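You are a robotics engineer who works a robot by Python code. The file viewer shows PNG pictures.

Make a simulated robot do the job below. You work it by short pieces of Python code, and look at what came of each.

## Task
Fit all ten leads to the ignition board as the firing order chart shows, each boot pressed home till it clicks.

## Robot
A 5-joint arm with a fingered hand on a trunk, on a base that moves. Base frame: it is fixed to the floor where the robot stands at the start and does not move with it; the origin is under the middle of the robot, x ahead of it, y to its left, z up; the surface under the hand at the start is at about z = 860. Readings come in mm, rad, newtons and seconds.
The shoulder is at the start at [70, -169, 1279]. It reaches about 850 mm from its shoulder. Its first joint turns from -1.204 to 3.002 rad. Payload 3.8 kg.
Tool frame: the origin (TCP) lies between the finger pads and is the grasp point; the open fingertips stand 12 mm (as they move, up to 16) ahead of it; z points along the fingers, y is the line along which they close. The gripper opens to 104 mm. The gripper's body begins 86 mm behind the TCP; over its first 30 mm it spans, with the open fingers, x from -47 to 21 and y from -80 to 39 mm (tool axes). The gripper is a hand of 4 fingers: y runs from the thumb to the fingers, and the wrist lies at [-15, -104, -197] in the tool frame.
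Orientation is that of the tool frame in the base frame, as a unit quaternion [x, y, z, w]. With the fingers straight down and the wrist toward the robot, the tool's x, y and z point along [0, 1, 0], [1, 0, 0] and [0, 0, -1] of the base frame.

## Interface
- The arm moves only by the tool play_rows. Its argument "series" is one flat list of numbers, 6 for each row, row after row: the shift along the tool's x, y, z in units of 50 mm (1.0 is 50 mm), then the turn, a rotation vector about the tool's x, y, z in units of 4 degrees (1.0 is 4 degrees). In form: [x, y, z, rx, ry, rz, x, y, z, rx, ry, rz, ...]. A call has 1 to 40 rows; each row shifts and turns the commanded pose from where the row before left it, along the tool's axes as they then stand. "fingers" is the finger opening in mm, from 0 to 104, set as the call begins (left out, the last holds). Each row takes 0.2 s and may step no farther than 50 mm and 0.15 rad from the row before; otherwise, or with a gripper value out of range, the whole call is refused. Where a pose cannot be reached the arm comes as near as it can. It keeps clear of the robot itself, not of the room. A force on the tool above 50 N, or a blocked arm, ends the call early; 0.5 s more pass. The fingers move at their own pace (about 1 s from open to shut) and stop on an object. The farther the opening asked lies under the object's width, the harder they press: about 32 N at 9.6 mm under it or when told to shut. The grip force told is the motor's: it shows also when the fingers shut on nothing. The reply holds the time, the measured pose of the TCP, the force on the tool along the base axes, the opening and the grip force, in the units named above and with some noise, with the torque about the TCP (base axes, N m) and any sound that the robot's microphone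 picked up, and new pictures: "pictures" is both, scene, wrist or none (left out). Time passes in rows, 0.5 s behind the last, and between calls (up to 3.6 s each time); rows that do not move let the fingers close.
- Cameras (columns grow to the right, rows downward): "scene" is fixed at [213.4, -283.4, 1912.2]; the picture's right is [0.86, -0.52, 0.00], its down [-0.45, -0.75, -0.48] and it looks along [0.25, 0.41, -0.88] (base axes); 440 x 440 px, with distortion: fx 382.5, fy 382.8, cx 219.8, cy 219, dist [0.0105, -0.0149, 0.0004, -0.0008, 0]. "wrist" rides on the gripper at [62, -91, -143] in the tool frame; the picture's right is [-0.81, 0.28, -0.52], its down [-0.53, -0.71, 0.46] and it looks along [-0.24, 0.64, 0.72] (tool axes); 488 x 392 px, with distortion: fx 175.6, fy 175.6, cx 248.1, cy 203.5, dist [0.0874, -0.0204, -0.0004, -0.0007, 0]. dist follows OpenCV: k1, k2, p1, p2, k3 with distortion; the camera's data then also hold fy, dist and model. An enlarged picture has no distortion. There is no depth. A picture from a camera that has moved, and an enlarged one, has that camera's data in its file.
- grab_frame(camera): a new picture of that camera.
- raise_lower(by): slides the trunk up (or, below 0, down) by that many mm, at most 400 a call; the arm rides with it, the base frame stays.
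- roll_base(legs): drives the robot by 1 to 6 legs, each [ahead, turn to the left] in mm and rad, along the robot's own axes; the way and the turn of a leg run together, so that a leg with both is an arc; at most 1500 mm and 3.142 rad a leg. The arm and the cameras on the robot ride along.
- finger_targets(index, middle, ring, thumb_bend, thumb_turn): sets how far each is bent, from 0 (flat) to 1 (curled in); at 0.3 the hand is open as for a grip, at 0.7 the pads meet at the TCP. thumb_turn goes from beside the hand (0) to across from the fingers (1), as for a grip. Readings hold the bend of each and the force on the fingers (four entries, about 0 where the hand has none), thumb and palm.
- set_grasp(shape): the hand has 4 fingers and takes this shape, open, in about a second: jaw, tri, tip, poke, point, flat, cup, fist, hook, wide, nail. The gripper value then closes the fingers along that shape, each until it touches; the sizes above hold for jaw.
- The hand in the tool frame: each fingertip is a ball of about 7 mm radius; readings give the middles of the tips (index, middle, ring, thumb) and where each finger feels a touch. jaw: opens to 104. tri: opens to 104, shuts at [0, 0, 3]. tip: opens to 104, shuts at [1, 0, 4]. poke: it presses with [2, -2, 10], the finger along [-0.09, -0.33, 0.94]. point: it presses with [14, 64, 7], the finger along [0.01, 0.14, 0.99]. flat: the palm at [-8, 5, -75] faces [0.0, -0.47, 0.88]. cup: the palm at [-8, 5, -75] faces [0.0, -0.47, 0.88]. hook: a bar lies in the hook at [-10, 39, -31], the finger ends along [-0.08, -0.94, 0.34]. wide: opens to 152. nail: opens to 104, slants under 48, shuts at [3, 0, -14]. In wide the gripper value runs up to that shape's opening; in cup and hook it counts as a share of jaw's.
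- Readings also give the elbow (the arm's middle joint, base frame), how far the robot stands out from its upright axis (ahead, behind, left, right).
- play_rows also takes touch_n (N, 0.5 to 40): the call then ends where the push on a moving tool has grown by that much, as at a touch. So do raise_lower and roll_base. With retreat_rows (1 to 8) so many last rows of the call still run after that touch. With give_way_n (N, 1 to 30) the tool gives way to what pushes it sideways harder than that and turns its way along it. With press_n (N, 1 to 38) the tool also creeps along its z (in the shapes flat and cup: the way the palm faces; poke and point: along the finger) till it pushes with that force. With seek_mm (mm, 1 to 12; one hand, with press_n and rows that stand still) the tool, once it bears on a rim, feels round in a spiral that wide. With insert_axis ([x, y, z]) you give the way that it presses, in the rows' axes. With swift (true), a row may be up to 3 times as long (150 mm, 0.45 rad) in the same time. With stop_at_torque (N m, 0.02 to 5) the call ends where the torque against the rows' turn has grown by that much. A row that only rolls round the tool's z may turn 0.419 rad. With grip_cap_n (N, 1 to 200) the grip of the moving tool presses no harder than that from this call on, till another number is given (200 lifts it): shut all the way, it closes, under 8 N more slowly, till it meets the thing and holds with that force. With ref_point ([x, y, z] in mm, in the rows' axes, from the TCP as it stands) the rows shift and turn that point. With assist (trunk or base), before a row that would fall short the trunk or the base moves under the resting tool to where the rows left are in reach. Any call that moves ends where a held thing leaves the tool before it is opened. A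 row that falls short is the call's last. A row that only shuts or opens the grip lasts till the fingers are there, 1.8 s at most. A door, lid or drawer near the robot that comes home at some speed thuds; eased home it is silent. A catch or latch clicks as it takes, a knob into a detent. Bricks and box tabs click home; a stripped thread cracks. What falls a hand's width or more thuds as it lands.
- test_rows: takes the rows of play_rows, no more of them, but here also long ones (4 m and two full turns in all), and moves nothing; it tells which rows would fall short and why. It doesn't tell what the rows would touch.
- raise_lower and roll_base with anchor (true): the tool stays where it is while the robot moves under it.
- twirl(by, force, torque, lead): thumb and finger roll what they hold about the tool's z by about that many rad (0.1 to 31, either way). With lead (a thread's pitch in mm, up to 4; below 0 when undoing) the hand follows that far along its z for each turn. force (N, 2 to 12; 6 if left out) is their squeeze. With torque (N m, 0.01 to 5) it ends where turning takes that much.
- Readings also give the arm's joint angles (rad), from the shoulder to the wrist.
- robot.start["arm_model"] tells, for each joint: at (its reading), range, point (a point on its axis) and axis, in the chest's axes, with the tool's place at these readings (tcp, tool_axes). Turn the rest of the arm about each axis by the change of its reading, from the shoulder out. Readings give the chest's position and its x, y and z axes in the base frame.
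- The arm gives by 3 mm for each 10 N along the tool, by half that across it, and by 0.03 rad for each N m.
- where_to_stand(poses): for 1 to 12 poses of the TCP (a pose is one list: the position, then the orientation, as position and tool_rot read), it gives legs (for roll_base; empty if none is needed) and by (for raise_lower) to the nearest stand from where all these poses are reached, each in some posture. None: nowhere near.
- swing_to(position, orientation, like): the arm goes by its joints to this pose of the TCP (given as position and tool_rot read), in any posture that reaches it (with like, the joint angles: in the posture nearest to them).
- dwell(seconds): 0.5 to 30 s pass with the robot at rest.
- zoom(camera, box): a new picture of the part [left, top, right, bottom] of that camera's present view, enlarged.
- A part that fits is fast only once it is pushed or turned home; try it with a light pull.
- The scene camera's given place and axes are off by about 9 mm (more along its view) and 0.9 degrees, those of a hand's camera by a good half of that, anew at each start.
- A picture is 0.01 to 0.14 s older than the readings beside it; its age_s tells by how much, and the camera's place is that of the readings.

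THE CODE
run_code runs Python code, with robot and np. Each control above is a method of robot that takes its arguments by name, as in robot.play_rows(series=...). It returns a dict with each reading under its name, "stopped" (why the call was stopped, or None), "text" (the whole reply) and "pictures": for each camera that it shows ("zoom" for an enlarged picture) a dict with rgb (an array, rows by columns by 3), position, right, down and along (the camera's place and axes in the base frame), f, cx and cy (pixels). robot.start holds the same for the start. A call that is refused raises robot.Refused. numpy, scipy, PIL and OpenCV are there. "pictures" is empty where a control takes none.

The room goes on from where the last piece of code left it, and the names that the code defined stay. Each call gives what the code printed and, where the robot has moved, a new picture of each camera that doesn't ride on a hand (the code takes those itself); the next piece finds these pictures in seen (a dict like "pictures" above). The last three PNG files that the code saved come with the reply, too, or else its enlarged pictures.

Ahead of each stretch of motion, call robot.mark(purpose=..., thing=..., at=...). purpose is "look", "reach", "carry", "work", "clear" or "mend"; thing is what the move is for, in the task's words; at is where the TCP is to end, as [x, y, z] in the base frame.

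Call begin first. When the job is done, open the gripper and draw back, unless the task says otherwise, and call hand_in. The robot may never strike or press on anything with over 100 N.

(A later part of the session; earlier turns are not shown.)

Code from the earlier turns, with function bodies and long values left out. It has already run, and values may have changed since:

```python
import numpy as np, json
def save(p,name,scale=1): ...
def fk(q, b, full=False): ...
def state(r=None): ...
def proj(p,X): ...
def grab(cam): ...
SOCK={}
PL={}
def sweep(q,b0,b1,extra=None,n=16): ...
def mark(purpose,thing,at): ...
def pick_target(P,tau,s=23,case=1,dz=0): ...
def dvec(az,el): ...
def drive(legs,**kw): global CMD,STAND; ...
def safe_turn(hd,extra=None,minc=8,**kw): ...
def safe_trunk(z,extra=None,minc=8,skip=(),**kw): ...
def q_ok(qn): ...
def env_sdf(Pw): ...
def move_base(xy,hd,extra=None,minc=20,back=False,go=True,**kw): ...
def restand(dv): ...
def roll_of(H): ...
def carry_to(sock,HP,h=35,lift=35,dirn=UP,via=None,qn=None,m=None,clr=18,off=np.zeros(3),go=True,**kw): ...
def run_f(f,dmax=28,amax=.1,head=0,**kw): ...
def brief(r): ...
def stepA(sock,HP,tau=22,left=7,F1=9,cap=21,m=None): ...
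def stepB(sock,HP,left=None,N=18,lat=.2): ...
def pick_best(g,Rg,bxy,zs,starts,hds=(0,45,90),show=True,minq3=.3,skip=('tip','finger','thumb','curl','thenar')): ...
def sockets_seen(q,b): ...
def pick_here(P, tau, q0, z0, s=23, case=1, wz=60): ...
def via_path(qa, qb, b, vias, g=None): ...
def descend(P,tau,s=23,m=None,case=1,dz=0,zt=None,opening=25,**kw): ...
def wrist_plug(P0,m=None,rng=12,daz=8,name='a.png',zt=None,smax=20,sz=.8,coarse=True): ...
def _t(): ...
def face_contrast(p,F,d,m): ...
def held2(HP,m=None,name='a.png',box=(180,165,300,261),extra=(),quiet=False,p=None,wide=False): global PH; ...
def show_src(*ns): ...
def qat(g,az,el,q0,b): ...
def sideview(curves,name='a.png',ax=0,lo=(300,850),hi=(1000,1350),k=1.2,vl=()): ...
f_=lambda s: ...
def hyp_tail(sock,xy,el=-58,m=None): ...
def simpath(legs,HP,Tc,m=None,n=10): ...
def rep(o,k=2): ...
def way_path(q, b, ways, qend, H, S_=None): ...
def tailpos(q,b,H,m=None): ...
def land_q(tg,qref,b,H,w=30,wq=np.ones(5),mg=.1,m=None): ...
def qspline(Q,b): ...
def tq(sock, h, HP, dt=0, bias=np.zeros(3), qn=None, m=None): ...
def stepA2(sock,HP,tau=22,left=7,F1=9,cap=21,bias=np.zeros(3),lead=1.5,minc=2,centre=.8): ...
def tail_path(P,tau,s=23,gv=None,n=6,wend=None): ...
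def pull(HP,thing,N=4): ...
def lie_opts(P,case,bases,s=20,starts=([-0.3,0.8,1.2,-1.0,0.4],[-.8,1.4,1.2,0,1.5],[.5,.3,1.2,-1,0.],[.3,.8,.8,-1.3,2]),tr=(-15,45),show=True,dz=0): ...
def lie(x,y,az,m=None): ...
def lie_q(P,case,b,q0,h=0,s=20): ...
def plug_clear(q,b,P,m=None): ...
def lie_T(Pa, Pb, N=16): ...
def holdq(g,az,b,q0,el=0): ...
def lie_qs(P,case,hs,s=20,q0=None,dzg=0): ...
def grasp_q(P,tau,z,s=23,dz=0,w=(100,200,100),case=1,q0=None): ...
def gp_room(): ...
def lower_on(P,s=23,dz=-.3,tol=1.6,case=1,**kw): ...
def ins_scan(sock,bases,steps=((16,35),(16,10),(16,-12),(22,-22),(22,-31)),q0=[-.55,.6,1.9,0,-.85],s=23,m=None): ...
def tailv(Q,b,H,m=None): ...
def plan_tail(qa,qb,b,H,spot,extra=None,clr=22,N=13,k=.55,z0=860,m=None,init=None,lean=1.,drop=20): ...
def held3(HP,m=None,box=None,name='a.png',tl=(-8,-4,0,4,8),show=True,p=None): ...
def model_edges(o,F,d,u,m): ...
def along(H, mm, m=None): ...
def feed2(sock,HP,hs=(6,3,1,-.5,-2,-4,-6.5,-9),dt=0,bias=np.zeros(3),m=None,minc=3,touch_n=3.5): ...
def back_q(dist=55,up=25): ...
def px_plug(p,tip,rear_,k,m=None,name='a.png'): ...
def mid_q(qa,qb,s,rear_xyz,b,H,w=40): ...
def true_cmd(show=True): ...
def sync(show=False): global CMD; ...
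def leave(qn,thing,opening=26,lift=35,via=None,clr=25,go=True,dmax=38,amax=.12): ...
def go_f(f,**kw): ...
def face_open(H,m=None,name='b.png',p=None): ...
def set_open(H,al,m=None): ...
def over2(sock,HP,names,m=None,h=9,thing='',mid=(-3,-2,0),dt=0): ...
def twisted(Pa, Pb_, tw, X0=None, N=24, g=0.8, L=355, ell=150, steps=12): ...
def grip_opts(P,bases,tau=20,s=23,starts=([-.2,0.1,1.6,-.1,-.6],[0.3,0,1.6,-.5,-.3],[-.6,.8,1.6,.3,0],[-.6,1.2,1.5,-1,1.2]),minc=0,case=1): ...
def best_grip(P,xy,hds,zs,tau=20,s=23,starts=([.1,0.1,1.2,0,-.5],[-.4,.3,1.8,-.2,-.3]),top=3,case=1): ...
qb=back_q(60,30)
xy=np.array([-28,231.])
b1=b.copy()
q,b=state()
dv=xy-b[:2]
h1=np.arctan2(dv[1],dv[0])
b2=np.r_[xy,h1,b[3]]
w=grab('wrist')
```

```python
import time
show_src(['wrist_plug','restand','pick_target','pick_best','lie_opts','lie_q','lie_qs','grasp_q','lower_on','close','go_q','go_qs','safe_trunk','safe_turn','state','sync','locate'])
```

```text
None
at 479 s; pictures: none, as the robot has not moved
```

```python
import inspect
r=show_src(['wrist_plug'])
print(type(r))
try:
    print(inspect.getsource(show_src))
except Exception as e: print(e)
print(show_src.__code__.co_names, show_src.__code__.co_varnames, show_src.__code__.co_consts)
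fn=[k for k,v in globals().items() if callable(v) and hasattr(v,'__code__')]
print(len(fn))
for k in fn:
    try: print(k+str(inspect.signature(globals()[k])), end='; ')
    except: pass
```

```text
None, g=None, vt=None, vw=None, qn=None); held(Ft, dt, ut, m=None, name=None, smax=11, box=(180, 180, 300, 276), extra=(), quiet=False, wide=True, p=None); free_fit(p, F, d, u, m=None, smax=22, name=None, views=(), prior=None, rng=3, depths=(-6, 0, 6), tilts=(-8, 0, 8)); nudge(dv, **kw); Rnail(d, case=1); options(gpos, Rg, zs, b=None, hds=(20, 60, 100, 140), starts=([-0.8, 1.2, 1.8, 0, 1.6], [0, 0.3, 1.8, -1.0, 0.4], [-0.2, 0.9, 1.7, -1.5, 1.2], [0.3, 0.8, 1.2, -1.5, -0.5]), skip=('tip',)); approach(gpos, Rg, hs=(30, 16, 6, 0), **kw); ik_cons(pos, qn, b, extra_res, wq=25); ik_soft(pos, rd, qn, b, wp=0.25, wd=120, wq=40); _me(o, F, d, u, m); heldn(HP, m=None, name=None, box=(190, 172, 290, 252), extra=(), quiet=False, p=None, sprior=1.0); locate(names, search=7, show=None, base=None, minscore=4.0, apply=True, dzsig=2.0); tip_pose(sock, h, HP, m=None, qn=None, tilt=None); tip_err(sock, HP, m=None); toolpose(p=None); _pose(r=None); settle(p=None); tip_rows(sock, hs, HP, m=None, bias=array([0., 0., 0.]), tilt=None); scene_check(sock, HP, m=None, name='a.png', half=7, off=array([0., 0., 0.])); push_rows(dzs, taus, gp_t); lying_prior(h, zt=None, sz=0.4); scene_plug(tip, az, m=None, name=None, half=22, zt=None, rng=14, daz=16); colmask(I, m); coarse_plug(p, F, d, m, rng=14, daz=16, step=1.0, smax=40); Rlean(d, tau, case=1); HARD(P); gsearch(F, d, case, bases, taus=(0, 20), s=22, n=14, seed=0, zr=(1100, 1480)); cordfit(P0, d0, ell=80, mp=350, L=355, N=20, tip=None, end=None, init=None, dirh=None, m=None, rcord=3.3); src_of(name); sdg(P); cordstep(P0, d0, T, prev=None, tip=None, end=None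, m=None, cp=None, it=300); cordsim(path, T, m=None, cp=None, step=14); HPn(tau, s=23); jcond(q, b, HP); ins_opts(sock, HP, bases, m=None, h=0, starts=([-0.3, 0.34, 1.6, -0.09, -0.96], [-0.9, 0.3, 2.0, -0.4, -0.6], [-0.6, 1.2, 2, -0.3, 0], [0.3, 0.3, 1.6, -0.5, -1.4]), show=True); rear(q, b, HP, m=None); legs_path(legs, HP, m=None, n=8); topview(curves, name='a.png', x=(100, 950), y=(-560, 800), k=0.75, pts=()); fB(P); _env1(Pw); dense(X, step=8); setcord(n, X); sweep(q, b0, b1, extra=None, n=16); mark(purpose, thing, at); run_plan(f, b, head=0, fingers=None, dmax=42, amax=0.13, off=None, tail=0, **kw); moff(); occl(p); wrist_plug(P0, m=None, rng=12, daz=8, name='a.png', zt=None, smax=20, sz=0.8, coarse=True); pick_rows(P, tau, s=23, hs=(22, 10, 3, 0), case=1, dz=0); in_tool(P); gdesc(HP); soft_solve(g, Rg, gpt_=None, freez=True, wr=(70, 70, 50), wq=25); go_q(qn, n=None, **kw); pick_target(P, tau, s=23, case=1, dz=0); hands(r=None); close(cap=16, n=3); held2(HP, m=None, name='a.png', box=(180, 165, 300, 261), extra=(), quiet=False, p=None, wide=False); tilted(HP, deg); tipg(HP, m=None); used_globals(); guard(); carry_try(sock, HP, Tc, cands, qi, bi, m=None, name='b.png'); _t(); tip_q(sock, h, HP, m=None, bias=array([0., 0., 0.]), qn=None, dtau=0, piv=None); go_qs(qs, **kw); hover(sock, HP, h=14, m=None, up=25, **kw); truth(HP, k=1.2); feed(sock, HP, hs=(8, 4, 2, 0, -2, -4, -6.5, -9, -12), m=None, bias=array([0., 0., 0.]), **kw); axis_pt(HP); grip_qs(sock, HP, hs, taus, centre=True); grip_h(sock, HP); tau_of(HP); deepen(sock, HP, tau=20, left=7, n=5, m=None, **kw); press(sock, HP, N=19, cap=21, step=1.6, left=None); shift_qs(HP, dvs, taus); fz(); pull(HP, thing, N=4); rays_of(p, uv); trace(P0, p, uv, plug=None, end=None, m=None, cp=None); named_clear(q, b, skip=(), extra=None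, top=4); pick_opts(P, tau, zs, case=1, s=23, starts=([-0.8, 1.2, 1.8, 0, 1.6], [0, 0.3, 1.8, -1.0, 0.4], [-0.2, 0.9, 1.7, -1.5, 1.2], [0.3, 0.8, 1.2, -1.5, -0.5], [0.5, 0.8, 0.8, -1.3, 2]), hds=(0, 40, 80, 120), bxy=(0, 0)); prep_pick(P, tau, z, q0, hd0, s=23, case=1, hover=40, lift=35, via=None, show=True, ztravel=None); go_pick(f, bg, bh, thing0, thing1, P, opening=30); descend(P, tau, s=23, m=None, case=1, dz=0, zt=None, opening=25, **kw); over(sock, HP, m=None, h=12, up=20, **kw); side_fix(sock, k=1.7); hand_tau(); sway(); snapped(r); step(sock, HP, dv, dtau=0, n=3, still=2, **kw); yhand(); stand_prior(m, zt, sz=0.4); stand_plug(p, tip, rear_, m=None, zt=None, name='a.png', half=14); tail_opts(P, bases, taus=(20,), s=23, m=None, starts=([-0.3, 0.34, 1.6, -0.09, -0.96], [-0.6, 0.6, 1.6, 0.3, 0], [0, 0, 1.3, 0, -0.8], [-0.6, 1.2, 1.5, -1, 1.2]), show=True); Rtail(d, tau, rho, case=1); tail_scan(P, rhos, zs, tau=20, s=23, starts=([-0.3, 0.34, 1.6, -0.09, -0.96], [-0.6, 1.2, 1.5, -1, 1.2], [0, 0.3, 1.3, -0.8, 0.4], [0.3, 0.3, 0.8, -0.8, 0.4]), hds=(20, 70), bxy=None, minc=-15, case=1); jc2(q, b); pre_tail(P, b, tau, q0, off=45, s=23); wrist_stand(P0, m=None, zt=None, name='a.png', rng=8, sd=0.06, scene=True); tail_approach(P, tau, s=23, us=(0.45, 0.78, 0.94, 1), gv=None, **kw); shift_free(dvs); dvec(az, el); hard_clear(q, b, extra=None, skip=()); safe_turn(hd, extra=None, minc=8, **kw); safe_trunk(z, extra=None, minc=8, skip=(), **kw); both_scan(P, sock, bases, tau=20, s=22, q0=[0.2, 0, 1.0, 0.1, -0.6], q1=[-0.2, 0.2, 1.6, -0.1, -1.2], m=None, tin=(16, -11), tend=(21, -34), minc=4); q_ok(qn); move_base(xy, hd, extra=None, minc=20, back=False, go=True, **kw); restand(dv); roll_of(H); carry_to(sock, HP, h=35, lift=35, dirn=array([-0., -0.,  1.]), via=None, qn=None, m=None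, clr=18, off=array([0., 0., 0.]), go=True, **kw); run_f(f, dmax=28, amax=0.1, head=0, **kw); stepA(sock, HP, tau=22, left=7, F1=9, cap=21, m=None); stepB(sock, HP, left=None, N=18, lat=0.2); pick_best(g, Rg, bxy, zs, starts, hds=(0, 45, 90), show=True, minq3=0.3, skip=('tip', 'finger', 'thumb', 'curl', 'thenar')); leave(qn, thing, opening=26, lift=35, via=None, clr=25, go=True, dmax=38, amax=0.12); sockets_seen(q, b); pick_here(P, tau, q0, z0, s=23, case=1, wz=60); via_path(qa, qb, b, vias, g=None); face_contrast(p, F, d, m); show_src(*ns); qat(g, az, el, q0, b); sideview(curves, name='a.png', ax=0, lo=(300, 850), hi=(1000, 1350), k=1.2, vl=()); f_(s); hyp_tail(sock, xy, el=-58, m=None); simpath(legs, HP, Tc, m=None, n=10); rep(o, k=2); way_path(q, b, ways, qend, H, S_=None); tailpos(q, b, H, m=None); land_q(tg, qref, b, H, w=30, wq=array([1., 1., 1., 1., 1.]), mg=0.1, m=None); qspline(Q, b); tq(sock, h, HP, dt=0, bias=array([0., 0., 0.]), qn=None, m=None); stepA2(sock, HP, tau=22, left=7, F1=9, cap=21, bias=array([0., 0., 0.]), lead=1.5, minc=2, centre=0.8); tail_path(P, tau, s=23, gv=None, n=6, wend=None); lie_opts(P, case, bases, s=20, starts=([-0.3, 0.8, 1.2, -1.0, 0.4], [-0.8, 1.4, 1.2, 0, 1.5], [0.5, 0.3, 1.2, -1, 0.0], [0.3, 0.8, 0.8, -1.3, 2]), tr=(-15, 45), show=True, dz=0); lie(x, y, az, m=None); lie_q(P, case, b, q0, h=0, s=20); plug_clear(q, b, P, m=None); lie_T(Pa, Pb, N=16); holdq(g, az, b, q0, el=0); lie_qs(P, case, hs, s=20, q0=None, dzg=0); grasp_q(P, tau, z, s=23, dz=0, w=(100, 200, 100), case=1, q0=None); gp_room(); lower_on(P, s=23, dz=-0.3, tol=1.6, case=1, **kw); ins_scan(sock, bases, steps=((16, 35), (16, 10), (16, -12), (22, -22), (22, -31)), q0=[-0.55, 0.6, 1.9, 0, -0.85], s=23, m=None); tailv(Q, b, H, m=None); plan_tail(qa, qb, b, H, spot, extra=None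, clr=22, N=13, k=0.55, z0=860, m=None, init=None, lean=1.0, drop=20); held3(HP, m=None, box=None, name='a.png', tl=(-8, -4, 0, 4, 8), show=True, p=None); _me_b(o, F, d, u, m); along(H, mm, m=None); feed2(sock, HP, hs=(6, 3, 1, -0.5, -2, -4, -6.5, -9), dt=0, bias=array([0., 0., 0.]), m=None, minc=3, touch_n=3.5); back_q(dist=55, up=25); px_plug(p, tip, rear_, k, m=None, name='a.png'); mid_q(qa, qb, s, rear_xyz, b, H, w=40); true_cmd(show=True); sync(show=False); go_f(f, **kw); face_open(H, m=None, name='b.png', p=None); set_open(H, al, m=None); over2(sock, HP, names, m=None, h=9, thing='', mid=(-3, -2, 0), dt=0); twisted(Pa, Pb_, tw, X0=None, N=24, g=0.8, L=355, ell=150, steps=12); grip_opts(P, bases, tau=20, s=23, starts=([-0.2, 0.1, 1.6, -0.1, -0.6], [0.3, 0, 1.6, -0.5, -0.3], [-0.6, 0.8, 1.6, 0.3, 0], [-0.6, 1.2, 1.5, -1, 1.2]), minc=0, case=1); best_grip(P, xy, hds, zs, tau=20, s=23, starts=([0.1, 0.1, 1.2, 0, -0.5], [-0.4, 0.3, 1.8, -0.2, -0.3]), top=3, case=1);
at 479 s; pictures: none, as the robot has not moved
```

```python
show_src('wrist_plug','restand','pick_target','pick_best','grasp_q','lower_on','close','go_q','go_qs','safe_trunk','safe_turn','state','sync','true_cmd','go_f','run_f','run_plan','via_path','way_path','qspline','pick_here')
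```

```text
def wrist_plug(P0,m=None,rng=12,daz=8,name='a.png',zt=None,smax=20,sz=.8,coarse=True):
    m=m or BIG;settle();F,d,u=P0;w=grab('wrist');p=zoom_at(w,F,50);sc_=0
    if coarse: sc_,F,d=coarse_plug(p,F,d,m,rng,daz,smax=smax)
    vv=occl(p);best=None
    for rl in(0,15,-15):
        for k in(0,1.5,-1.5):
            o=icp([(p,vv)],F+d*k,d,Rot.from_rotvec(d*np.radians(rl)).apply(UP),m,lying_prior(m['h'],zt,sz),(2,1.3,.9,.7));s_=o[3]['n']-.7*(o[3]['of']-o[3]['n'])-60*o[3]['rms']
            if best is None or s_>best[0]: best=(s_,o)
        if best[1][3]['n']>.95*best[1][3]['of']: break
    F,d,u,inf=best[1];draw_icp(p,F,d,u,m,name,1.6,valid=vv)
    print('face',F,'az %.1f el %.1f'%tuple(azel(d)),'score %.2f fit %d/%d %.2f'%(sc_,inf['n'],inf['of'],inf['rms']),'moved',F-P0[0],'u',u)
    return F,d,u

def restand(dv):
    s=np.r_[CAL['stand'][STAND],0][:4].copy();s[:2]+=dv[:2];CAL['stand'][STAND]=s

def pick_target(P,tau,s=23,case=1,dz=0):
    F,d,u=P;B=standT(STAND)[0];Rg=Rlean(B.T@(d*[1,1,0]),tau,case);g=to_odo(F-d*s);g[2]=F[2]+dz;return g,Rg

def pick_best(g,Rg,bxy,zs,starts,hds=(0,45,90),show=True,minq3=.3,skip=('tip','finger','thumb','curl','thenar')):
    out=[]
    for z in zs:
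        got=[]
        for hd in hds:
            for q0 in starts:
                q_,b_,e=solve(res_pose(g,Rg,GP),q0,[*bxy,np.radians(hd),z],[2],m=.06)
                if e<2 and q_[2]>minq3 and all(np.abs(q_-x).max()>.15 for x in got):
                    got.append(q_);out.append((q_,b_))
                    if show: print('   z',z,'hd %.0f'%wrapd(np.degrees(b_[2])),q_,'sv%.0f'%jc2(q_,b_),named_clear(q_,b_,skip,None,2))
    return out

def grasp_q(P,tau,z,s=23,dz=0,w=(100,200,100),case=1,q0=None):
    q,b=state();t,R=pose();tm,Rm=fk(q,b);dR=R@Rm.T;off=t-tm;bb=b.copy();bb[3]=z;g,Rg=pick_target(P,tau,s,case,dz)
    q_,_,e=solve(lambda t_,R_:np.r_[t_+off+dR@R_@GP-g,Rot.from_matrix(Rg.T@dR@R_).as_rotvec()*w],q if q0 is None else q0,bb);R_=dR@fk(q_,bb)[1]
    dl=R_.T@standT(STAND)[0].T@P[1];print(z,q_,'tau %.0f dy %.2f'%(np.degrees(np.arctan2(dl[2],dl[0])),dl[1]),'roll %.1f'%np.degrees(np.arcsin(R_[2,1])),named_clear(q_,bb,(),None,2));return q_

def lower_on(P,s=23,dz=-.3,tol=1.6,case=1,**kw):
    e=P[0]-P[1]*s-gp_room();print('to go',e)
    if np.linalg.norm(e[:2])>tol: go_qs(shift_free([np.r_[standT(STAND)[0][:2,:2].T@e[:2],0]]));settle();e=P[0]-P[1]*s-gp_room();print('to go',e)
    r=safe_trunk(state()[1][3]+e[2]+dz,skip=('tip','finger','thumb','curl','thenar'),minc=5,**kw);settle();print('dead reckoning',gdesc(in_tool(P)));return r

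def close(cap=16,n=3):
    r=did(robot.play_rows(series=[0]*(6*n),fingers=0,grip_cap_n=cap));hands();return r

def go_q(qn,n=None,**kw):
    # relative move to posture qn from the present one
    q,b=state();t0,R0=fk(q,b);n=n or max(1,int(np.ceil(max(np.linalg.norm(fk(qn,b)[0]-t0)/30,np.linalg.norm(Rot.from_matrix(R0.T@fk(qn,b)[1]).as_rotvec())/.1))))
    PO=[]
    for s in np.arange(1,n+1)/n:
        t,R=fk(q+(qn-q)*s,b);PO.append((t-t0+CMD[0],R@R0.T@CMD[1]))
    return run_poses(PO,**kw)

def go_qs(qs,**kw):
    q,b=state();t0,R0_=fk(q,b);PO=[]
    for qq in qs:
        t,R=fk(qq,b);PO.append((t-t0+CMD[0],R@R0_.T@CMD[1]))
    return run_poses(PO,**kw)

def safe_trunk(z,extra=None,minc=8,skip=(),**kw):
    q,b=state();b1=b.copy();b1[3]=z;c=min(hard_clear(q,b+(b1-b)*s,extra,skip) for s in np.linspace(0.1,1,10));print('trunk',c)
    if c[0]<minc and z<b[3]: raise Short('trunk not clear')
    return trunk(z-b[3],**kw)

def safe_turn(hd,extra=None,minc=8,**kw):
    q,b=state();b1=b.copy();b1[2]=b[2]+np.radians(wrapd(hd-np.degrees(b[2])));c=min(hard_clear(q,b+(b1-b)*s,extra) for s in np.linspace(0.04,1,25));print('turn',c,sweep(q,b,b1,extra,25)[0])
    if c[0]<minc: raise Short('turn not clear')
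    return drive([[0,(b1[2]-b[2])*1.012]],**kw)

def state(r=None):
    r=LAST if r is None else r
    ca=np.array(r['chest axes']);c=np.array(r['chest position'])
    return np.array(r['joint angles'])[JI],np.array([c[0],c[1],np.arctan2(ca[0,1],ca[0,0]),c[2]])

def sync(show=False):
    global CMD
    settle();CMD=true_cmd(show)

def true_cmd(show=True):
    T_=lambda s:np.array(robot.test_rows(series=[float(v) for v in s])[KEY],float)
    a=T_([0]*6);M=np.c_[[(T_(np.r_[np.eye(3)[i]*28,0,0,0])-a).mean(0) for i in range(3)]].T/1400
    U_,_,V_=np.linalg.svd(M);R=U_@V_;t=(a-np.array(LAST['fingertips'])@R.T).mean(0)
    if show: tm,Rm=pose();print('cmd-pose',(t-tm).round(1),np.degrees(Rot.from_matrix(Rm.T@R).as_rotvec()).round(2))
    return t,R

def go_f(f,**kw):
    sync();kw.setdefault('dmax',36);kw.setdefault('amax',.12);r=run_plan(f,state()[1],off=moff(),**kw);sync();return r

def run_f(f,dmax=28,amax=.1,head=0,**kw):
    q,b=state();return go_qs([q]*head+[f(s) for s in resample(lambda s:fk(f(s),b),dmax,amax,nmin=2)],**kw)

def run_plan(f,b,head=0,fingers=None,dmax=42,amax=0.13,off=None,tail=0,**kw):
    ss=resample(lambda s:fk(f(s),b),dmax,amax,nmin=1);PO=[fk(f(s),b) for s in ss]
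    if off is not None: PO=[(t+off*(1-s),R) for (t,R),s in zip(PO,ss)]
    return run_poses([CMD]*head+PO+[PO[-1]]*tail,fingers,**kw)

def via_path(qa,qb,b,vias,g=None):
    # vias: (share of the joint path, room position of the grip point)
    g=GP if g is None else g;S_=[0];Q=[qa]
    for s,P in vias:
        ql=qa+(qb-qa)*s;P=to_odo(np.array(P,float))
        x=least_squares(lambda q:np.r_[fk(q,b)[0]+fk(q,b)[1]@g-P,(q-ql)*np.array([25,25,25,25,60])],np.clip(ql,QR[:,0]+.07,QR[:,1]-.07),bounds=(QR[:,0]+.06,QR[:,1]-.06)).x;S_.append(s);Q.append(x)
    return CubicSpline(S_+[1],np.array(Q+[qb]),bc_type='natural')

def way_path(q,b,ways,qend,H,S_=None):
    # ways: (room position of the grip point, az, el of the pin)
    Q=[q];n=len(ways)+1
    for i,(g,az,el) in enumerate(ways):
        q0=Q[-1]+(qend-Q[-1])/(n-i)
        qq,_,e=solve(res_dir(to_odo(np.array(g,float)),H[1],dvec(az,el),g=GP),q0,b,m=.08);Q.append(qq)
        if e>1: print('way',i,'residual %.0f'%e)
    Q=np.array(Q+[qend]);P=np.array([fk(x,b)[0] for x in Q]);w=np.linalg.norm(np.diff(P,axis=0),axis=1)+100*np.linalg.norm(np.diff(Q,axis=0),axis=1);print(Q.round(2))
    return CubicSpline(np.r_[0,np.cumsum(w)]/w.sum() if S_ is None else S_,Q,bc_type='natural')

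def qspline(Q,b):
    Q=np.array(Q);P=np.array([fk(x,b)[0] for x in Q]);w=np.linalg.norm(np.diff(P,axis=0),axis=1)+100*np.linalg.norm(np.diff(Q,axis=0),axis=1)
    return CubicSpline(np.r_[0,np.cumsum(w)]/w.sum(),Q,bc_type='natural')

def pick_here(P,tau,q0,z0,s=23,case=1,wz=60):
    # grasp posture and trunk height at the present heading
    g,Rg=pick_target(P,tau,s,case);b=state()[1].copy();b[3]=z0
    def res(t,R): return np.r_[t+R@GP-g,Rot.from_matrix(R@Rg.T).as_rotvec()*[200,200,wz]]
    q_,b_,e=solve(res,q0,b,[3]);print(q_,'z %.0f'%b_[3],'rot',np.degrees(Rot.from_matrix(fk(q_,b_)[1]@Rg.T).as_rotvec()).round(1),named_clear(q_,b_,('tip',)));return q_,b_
at 479 s; pictures: none, as the robot has not moved
```

```python
show_src('locate','held2','held3','face_open','over2','feed2','stepA2','stepB','pull','leave','carry_to','tq','ins_scan')
```

```text
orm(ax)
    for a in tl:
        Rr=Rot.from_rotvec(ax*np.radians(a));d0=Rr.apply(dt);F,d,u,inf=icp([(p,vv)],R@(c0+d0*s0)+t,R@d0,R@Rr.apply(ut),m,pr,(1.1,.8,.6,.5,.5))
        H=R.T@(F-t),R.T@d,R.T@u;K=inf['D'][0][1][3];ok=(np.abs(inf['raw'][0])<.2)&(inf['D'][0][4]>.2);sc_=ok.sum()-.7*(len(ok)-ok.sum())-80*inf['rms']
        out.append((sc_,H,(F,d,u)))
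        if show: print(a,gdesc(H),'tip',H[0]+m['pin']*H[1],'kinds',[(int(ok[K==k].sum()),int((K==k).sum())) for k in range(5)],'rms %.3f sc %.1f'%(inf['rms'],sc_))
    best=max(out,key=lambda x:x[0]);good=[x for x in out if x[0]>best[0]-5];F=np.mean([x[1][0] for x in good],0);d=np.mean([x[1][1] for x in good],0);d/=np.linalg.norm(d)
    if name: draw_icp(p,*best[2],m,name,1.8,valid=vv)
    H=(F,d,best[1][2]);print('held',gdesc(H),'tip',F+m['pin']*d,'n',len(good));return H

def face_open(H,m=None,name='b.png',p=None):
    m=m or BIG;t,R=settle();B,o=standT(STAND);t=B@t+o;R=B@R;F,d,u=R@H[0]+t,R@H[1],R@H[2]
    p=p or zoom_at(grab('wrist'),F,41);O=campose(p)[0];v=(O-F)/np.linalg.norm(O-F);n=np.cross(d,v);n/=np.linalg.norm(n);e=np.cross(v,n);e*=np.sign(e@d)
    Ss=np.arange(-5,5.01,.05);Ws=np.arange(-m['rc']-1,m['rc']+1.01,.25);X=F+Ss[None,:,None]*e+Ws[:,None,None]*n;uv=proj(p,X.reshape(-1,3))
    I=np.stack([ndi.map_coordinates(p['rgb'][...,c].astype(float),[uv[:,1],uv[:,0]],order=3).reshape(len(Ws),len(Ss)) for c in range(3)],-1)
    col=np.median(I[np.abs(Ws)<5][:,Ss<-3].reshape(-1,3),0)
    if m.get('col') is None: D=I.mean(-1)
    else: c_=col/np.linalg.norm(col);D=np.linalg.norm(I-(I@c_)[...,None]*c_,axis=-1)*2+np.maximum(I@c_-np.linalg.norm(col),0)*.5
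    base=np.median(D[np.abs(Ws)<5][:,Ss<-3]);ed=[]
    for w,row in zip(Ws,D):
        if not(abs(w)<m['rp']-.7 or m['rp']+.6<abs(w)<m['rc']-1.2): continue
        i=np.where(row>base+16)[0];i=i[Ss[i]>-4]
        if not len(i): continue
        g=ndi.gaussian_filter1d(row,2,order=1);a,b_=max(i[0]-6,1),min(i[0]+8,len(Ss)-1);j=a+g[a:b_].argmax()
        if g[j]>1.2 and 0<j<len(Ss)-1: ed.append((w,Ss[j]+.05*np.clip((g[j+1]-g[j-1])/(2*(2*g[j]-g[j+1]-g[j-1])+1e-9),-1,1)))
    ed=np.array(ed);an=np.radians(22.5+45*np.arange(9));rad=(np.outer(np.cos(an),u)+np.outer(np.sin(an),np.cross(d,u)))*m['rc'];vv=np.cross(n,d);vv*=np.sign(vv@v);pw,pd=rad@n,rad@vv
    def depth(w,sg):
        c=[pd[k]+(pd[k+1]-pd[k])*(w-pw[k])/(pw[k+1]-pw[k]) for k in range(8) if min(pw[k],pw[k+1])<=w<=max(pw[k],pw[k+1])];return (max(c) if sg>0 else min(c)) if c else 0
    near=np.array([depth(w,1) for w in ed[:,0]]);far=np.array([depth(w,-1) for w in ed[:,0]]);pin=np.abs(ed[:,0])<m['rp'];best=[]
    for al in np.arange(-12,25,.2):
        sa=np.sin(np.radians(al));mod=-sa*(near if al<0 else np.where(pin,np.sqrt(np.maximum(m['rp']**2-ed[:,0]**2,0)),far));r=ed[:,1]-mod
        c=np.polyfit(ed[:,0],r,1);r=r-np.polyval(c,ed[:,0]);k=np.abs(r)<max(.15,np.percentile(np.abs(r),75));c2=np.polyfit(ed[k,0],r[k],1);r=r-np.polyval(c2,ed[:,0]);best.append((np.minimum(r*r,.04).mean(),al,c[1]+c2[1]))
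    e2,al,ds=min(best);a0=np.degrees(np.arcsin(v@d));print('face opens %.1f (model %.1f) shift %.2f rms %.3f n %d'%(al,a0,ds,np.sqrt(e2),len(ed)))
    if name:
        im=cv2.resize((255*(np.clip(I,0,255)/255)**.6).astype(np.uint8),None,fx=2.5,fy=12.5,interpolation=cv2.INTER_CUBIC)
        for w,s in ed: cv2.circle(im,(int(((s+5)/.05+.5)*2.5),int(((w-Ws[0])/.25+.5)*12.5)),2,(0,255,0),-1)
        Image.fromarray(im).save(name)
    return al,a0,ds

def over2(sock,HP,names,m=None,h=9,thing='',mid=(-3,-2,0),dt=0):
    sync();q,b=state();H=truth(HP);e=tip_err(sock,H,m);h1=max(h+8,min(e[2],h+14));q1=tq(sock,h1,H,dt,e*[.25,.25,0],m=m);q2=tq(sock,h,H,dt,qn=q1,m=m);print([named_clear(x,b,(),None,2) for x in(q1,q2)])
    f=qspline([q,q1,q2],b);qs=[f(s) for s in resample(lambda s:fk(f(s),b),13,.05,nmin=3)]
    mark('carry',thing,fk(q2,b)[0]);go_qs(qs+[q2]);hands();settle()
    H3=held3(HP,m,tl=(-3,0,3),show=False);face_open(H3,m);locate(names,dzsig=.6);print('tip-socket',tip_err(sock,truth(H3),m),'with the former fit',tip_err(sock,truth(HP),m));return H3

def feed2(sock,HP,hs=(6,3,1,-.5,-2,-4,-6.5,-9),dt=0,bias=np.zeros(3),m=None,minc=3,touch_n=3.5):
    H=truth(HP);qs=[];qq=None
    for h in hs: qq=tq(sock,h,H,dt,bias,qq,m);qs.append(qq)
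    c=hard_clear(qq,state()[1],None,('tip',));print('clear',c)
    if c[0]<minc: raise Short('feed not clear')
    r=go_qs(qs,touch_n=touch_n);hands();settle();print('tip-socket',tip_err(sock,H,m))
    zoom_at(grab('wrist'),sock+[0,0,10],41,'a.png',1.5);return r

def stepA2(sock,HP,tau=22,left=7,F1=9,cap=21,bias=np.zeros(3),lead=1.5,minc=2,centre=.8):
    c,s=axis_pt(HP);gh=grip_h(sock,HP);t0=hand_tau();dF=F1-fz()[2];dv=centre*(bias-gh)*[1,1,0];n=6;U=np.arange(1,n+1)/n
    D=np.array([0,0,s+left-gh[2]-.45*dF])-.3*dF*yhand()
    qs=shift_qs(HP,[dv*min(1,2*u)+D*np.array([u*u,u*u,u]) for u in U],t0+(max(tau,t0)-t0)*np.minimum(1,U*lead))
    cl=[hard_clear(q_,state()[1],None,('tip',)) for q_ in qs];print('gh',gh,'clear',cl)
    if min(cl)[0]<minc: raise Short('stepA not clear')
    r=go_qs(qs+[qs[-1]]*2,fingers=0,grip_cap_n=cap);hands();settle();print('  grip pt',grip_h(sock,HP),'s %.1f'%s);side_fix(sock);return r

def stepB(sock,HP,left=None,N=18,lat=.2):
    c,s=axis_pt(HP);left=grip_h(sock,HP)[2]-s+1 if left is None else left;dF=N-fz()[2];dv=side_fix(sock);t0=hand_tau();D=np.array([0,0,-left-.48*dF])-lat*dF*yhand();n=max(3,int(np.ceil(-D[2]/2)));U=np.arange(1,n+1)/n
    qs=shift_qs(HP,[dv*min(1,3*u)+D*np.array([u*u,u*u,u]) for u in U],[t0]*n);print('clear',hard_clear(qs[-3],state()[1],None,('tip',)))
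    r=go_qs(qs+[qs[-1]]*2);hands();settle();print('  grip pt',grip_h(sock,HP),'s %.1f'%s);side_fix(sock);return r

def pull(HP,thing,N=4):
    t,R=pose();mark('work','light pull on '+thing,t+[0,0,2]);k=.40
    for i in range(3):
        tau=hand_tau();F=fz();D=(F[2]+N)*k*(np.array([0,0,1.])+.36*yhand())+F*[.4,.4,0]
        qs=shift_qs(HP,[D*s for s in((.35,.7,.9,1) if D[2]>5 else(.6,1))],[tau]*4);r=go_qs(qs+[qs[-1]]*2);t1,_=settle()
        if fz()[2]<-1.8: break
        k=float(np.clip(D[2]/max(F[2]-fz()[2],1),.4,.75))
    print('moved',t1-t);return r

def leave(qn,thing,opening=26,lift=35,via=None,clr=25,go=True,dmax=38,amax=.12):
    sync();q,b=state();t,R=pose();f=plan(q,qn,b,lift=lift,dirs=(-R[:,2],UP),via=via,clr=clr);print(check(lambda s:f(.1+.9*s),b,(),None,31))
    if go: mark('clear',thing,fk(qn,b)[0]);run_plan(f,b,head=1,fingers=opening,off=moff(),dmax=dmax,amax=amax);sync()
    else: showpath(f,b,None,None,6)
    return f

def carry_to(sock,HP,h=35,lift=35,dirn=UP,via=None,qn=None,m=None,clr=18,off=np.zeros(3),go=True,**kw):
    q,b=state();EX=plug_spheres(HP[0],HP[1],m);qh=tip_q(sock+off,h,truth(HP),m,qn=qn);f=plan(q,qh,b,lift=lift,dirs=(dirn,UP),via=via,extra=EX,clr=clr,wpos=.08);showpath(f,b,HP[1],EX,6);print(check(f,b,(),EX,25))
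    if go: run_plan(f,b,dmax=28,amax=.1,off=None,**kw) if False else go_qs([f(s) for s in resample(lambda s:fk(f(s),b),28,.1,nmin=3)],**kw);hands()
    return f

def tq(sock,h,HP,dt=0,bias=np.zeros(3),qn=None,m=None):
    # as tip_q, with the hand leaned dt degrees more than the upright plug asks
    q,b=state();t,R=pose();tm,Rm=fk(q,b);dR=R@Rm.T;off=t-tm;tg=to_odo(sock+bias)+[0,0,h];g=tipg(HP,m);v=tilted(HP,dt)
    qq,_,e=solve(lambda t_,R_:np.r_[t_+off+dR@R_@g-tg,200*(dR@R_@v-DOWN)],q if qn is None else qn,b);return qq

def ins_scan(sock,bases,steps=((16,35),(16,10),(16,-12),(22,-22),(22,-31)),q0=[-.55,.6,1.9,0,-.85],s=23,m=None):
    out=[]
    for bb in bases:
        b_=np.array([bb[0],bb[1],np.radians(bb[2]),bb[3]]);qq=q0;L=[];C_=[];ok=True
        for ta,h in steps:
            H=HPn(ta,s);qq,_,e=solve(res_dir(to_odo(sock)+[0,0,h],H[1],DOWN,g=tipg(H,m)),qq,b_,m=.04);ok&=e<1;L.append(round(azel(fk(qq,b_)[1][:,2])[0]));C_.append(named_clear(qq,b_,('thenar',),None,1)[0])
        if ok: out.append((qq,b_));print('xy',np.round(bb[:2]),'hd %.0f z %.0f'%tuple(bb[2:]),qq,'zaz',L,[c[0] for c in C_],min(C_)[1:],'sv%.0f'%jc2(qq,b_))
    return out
at 479 s; pictures: none, as the robot has not moved
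```

```python
show_src('simpath','rep','topview','land_q','mid_q','tailpos','plan_tail','hyp_tail','cordsim','cordstep','legs_path','sweep','named_clear','hard_clear','pre_tail','tail_path','wrist_stand','stand_plug','trace','setcord','best_grip','grip_opts','lie_T','lie')
```

```text
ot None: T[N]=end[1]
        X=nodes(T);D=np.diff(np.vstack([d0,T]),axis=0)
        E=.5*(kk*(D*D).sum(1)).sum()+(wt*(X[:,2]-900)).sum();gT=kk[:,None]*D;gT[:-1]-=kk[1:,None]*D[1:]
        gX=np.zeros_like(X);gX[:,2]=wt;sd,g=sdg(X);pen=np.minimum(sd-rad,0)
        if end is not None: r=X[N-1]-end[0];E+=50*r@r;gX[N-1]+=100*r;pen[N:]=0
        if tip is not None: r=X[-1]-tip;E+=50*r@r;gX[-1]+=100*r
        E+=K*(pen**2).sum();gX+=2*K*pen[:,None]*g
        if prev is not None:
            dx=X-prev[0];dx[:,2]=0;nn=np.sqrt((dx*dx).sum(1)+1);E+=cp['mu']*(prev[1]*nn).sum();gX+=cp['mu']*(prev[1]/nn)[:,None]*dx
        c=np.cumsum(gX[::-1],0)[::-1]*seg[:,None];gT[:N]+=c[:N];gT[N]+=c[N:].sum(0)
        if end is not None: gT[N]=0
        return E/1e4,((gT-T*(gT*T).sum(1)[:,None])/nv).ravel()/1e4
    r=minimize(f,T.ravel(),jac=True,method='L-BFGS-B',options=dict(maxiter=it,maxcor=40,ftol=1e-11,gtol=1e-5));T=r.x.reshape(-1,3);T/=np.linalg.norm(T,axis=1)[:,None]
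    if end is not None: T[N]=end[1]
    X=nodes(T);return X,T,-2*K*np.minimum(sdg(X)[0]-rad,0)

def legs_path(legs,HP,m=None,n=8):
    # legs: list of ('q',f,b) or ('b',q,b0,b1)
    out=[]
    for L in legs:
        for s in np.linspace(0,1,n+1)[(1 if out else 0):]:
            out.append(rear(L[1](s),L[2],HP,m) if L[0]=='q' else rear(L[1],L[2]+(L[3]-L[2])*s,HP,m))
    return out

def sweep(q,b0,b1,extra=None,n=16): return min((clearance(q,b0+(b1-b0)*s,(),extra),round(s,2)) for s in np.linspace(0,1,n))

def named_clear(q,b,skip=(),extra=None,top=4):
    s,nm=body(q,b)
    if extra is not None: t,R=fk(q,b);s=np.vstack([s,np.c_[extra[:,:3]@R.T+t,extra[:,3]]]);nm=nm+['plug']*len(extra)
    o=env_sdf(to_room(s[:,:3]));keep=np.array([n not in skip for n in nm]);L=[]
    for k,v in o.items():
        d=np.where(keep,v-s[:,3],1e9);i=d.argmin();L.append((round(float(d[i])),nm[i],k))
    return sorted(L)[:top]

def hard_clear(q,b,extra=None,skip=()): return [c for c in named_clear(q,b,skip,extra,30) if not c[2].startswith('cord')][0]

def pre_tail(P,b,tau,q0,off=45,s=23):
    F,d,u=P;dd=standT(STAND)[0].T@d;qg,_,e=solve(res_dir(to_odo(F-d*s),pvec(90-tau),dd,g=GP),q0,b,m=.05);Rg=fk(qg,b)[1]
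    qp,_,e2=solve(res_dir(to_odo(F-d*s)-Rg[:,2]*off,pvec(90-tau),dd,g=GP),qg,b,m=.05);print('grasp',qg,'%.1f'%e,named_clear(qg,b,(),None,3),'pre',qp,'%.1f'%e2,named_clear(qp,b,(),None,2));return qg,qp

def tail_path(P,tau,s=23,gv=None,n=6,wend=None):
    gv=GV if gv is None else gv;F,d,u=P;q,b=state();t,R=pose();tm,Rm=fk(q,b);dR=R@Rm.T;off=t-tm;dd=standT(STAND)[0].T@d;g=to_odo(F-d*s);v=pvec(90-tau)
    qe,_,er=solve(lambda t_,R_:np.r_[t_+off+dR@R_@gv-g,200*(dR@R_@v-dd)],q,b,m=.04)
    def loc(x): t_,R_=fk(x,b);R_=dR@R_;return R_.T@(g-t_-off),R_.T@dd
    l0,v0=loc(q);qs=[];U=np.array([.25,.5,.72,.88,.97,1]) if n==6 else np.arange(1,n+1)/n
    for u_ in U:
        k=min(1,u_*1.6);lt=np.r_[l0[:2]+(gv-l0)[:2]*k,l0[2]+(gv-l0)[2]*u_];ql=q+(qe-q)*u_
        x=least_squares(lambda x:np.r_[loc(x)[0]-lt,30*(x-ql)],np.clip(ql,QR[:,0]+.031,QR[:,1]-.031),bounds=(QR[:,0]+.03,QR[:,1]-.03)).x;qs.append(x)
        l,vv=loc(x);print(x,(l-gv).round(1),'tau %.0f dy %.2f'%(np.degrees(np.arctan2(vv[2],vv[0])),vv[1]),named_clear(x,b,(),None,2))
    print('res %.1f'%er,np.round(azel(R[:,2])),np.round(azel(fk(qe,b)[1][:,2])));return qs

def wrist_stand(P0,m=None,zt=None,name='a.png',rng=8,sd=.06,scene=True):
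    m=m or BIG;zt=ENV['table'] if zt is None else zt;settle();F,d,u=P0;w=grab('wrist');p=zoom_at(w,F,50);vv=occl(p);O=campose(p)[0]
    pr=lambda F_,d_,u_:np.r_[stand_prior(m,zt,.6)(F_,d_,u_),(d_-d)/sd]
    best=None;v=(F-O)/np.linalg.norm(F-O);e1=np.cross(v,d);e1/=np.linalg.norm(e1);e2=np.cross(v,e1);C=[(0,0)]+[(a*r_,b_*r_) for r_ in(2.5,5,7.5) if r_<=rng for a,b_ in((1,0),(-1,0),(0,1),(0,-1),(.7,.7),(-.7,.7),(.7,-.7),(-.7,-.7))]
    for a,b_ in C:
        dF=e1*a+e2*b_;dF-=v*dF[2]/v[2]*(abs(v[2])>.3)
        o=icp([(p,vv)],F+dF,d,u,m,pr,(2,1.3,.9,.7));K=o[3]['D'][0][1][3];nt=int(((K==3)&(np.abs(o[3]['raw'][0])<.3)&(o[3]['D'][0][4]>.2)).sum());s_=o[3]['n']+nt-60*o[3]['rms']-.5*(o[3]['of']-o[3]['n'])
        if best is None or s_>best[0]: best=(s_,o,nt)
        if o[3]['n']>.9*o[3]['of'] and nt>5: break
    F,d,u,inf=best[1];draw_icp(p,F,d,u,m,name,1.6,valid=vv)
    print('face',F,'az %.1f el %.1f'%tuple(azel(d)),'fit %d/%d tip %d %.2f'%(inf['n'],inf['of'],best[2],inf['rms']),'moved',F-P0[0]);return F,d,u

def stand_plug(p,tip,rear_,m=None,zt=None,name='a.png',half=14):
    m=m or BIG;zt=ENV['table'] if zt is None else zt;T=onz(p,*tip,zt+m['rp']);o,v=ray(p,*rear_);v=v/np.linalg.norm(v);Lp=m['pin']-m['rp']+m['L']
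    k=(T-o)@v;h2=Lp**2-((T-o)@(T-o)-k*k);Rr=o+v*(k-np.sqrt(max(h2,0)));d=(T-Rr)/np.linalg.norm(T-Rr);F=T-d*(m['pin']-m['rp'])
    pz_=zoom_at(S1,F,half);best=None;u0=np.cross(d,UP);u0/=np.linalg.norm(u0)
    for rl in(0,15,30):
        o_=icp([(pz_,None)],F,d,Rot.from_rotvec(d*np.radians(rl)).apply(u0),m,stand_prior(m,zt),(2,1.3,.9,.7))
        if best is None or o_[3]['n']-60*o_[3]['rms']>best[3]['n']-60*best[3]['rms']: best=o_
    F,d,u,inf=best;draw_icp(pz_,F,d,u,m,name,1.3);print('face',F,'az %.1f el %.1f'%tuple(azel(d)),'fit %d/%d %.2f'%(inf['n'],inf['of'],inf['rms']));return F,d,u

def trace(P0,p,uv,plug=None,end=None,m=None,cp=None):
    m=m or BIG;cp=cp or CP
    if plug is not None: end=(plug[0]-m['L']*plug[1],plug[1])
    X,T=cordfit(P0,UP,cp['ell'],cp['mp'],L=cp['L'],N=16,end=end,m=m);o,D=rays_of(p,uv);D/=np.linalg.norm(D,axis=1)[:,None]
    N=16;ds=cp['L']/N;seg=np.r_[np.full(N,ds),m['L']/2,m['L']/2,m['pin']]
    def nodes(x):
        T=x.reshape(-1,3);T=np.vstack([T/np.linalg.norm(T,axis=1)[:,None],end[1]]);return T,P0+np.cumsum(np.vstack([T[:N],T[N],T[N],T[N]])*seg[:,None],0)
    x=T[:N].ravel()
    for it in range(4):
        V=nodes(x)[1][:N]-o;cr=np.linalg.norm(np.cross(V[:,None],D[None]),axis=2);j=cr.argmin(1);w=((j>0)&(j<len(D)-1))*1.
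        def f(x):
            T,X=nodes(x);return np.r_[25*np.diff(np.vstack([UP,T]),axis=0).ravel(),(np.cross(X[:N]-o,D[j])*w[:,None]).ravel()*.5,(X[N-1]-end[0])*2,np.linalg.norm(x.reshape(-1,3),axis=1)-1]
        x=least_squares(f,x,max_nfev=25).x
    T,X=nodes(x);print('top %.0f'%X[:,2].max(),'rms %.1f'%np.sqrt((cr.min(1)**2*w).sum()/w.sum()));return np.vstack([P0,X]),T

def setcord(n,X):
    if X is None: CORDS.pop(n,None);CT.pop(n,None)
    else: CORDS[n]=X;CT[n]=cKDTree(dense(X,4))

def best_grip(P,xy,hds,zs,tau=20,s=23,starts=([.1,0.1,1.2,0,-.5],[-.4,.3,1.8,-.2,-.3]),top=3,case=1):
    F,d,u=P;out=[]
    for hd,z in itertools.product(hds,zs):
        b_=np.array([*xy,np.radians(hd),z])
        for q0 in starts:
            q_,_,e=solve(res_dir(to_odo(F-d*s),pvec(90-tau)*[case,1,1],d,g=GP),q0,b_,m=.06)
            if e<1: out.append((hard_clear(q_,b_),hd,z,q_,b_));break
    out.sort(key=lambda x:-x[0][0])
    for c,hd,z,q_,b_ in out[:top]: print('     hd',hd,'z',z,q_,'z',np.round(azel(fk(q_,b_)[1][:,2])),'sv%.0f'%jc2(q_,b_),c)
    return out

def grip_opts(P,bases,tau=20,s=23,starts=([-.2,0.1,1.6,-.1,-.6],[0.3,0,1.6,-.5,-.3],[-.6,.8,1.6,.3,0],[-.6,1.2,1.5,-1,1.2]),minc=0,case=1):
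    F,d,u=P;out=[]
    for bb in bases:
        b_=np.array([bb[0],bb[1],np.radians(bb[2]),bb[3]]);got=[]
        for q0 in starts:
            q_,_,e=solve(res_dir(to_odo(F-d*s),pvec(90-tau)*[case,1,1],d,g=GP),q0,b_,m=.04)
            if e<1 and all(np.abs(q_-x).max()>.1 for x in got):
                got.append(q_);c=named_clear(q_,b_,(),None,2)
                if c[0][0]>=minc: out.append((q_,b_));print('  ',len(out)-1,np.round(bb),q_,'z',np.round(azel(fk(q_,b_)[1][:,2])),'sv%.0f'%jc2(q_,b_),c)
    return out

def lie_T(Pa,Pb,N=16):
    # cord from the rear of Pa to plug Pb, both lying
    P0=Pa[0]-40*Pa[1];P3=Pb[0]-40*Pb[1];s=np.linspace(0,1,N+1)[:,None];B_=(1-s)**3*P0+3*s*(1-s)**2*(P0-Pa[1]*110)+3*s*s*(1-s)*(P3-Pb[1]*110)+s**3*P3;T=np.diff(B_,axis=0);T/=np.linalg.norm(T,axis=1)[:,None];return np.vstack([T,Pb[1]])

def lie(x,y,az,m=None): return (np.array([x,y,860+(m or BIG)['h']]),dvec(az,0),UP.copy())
at 479 s; pictures: none, as the robot has not moved
```

```python
show_src('locate','held2','held3','simpath','rep','topview','land_q','mid_q','tailpos','plan_tail','hyp_tail','cordsim','plan','showpath','check')
```

```text
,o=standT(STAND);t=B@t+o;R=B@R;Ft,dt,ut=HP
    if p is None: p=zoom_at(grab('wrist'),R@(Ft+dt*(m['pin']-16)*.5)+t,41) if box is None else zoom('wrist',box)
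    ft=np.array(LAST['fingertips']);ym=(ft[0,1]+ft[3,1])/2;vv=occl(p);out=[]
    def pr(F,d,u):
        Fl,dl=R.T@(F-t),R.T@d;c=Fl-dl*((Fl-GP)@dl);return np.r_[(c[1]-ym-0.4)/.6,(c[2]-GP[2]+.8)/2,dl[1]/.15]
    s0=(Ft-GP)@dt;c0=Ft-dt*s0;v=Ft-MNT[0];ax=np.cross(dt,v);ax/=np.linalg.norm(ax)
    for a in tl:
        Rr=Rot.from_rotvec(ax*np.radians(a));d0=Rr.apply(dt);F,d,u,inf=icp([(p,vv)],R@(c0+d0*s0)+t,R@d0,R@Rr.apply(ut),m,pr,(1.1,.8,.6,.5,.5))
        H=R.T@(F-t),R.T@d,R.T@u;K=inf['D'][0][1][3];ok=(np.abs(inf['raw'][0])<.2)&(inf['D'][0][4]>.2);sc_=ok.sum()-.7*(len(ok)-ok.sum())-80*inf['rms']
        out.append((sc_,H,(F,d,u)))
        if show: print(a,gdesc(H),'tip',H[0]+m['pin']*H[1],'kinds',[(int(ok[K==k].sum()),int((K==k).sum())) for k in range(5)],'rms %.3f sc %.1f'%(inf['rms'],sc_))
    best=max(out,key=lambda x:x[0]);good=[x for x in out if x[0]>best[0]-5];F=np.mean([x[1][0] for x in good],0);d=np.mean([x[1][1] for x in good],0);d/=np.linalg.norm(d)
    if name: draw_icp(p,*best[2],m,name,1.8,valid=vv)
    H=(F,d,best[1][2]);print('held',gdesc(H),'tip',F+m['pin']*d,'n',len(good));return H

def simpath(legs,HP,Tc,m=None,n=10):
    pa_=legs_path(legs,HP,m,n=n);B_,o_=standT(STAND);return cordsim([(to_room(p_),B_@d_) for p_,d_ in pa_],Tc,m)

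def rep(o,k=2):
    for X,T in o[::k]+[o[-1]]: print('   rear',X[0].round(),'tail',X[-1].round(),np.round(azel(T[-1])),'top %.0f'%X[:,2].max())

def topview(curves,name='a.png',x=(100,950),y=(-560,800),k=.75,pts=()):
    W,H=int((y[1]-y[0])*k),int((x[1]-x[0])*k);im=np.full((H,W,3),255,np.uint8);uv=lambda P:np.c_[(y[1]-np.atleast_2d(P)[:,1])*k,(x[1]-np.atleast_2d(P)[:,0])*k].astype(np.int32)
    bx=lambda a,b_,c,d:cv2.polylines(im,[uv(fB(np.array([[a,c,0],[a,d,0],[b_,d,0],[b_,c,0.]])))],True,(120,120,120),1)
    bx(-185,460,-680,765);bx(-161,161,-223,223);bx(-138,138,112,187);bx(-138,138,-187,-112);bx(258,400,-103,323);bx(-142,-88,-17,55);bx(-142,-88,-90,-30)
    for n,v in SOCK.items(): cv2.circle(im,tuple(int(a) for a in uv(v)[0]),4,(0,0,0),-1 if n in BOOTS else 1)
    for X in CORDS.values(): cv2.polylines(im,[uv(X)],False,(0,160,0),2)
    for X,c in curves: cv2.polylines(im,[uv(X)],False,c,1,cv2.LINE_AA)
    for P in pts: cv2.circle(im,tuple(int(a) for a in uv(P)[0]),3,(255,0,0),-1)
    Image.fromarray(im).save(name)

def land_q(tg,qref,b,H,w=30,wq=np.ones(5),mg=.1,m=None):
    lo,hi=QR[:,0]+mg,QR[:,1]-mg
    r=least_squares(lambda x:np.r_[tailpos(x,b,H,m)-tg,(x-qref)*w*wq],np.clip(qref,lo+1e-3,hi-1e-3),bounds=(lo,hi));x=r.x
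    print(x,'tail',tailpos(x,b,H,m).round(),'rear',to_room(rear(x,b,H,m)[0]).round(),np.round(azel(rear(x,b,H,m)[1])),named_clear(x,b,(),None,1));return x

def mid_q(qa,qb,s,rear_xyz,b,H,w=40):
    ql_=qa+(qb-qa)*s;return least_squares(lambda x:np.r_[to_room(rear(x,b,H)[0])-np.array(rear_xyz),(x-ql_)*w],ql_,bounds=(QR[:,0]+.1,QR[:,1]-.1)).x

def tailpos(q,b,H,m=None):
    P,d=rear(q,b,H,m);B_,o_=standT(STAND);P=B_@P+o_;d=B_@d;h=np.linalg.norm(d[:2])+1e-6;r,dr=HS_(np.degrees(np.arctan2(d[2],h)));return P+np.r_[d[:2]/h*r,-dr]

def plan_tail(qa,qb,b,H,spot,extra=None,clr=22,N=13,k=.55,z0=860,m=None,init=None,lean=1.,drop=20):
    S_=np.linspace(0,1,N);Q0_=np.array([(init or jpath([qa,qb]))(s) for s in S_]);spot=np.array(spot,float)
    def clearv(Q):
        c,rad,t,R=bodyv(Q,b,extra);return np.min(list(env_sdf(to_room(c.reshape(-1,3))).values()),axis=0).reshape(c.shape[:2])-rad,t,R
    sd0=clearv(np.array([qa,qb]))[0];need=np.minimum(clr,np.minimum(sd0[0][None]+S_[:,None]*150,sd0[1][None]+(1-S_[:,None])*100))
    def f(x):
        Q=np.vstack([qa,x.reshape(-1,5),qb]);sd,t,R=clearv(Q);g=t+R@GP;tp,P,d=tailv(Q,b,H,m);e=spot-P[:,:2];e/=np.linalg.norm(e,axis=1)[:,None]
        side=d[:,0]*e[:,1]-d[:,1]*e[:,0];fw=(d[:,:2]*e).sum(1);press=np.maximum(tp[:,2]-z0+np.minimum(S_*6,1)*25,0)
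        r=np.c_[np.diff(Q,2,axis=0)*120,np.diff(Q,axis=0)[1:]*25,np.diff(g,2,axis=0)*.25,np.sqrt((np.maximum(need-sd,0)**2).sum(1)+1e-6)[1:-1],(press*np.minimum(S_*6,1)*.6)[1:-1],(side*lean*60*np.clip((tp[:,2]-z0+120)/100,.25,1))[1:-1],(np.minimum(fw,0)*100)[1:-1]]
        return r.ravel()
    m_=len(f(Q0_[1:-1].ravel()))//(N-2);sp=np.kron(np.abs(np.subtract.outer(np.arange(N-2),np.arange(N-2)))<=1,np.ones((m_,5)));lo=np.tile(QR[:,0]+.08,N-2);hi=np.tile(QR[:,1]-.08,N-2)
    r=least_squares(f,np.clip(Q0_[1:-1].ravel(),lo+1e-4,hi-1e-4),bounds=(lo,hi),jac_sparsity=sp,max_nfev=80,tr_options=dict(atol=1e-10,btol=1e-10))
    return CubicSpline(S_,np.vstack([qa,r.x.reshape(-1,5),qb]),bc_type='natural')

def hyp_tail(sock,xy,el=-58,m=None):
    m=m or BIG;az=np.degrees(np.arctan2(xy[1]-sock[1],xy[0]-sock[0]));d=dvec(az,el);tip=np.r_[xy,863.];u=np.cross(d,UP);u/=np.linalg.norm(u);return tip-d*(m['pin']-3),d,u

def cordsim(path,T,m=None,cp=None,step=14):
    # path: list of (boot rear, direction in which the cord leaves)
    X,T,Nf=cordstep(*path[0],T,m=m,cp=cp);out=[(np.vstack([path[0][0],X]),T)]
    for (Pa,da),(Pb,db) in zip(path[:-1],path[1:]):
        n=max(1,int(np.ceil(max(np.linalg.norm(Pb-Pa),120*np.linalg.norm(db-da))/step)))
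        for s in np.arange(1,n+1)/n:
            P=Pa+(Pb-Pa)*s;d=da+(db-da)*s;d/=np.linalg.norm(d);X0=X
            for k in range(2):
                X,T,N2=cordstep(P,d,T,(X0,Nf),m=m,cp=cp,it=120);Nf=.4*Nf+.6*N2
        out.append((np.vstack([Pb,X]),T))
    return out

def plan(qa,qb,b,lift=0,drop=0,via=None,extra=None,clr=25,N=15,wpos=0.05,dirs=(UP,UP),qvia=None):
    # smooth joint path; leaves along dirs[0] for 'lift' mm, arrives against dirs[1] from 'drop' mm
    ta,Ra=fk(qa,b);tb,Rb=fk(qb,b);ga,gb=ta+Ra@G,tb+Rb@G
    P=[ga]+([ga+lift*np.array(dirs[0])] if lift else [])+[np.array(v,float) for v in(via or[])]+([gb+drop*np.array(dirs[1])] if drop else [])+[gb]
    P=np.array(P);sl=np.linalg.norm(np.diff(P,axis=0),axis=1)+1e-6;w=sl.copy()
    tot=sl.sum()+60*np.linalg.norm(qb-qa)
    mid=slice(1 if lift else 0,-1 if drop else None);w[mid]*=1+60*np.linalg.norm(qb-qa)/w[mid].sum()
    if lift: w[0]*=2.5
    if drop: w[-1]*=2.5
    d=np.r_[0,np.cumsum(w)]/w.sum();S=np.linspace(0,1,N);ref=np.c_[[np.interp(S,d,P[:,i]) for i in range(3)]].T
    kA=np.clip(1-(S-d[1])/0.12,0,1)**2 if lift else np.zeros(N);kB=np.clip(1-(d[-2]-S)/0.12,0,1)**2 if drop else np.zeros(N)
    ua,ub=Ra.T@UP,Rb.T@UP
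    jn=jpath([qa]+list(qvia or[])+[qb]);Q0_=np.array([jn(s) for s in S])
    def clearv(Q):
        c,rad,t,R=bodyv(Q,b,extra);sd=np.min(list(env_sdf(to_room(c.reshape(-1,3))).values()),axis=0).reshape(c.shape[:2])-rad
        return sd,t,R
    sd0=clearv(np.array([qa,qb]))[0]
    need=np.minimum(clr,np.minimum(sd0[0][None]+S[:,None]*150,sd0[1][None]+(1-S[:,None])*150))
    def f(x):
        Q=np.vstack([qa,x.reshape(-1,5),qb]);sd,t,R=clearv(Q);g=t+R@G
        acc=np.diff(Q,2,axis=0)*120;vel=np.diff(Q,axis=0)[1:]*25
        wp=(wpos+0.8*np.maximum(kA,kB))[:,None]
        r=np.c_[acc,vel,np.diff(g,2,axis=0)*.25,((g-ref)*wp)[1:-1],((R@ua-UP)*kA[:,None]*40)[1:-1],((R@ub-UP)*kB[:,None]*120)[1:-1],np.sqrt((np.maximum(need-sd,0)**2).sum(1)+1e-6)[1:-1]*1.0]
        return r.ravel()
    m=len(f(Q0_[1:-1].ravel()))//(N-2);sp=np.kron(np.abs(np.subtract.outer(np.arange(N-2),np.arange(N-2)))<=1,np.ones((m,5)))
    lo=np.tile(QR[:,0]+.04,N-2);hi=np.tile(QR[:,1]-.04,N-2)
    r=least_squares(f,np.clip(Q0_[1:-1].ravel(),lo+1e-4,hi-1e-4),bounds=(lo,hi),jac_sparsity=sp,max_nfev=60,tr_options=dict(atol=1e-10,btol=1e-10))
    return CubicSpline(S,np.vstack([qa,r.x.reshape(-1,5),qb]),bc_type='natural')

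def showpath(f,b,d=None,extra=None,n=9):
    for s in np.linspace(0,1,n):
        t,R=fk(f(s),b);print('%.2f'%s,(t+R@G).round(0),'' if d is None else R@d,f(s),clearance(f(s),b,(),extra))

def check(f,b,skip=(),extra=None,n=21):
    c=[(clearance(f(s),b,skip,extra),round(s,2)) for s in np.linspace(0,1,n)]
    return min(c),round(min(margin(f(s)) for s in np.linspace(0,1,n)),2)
at 479 s; pictures: none, as the robot has not moved
```

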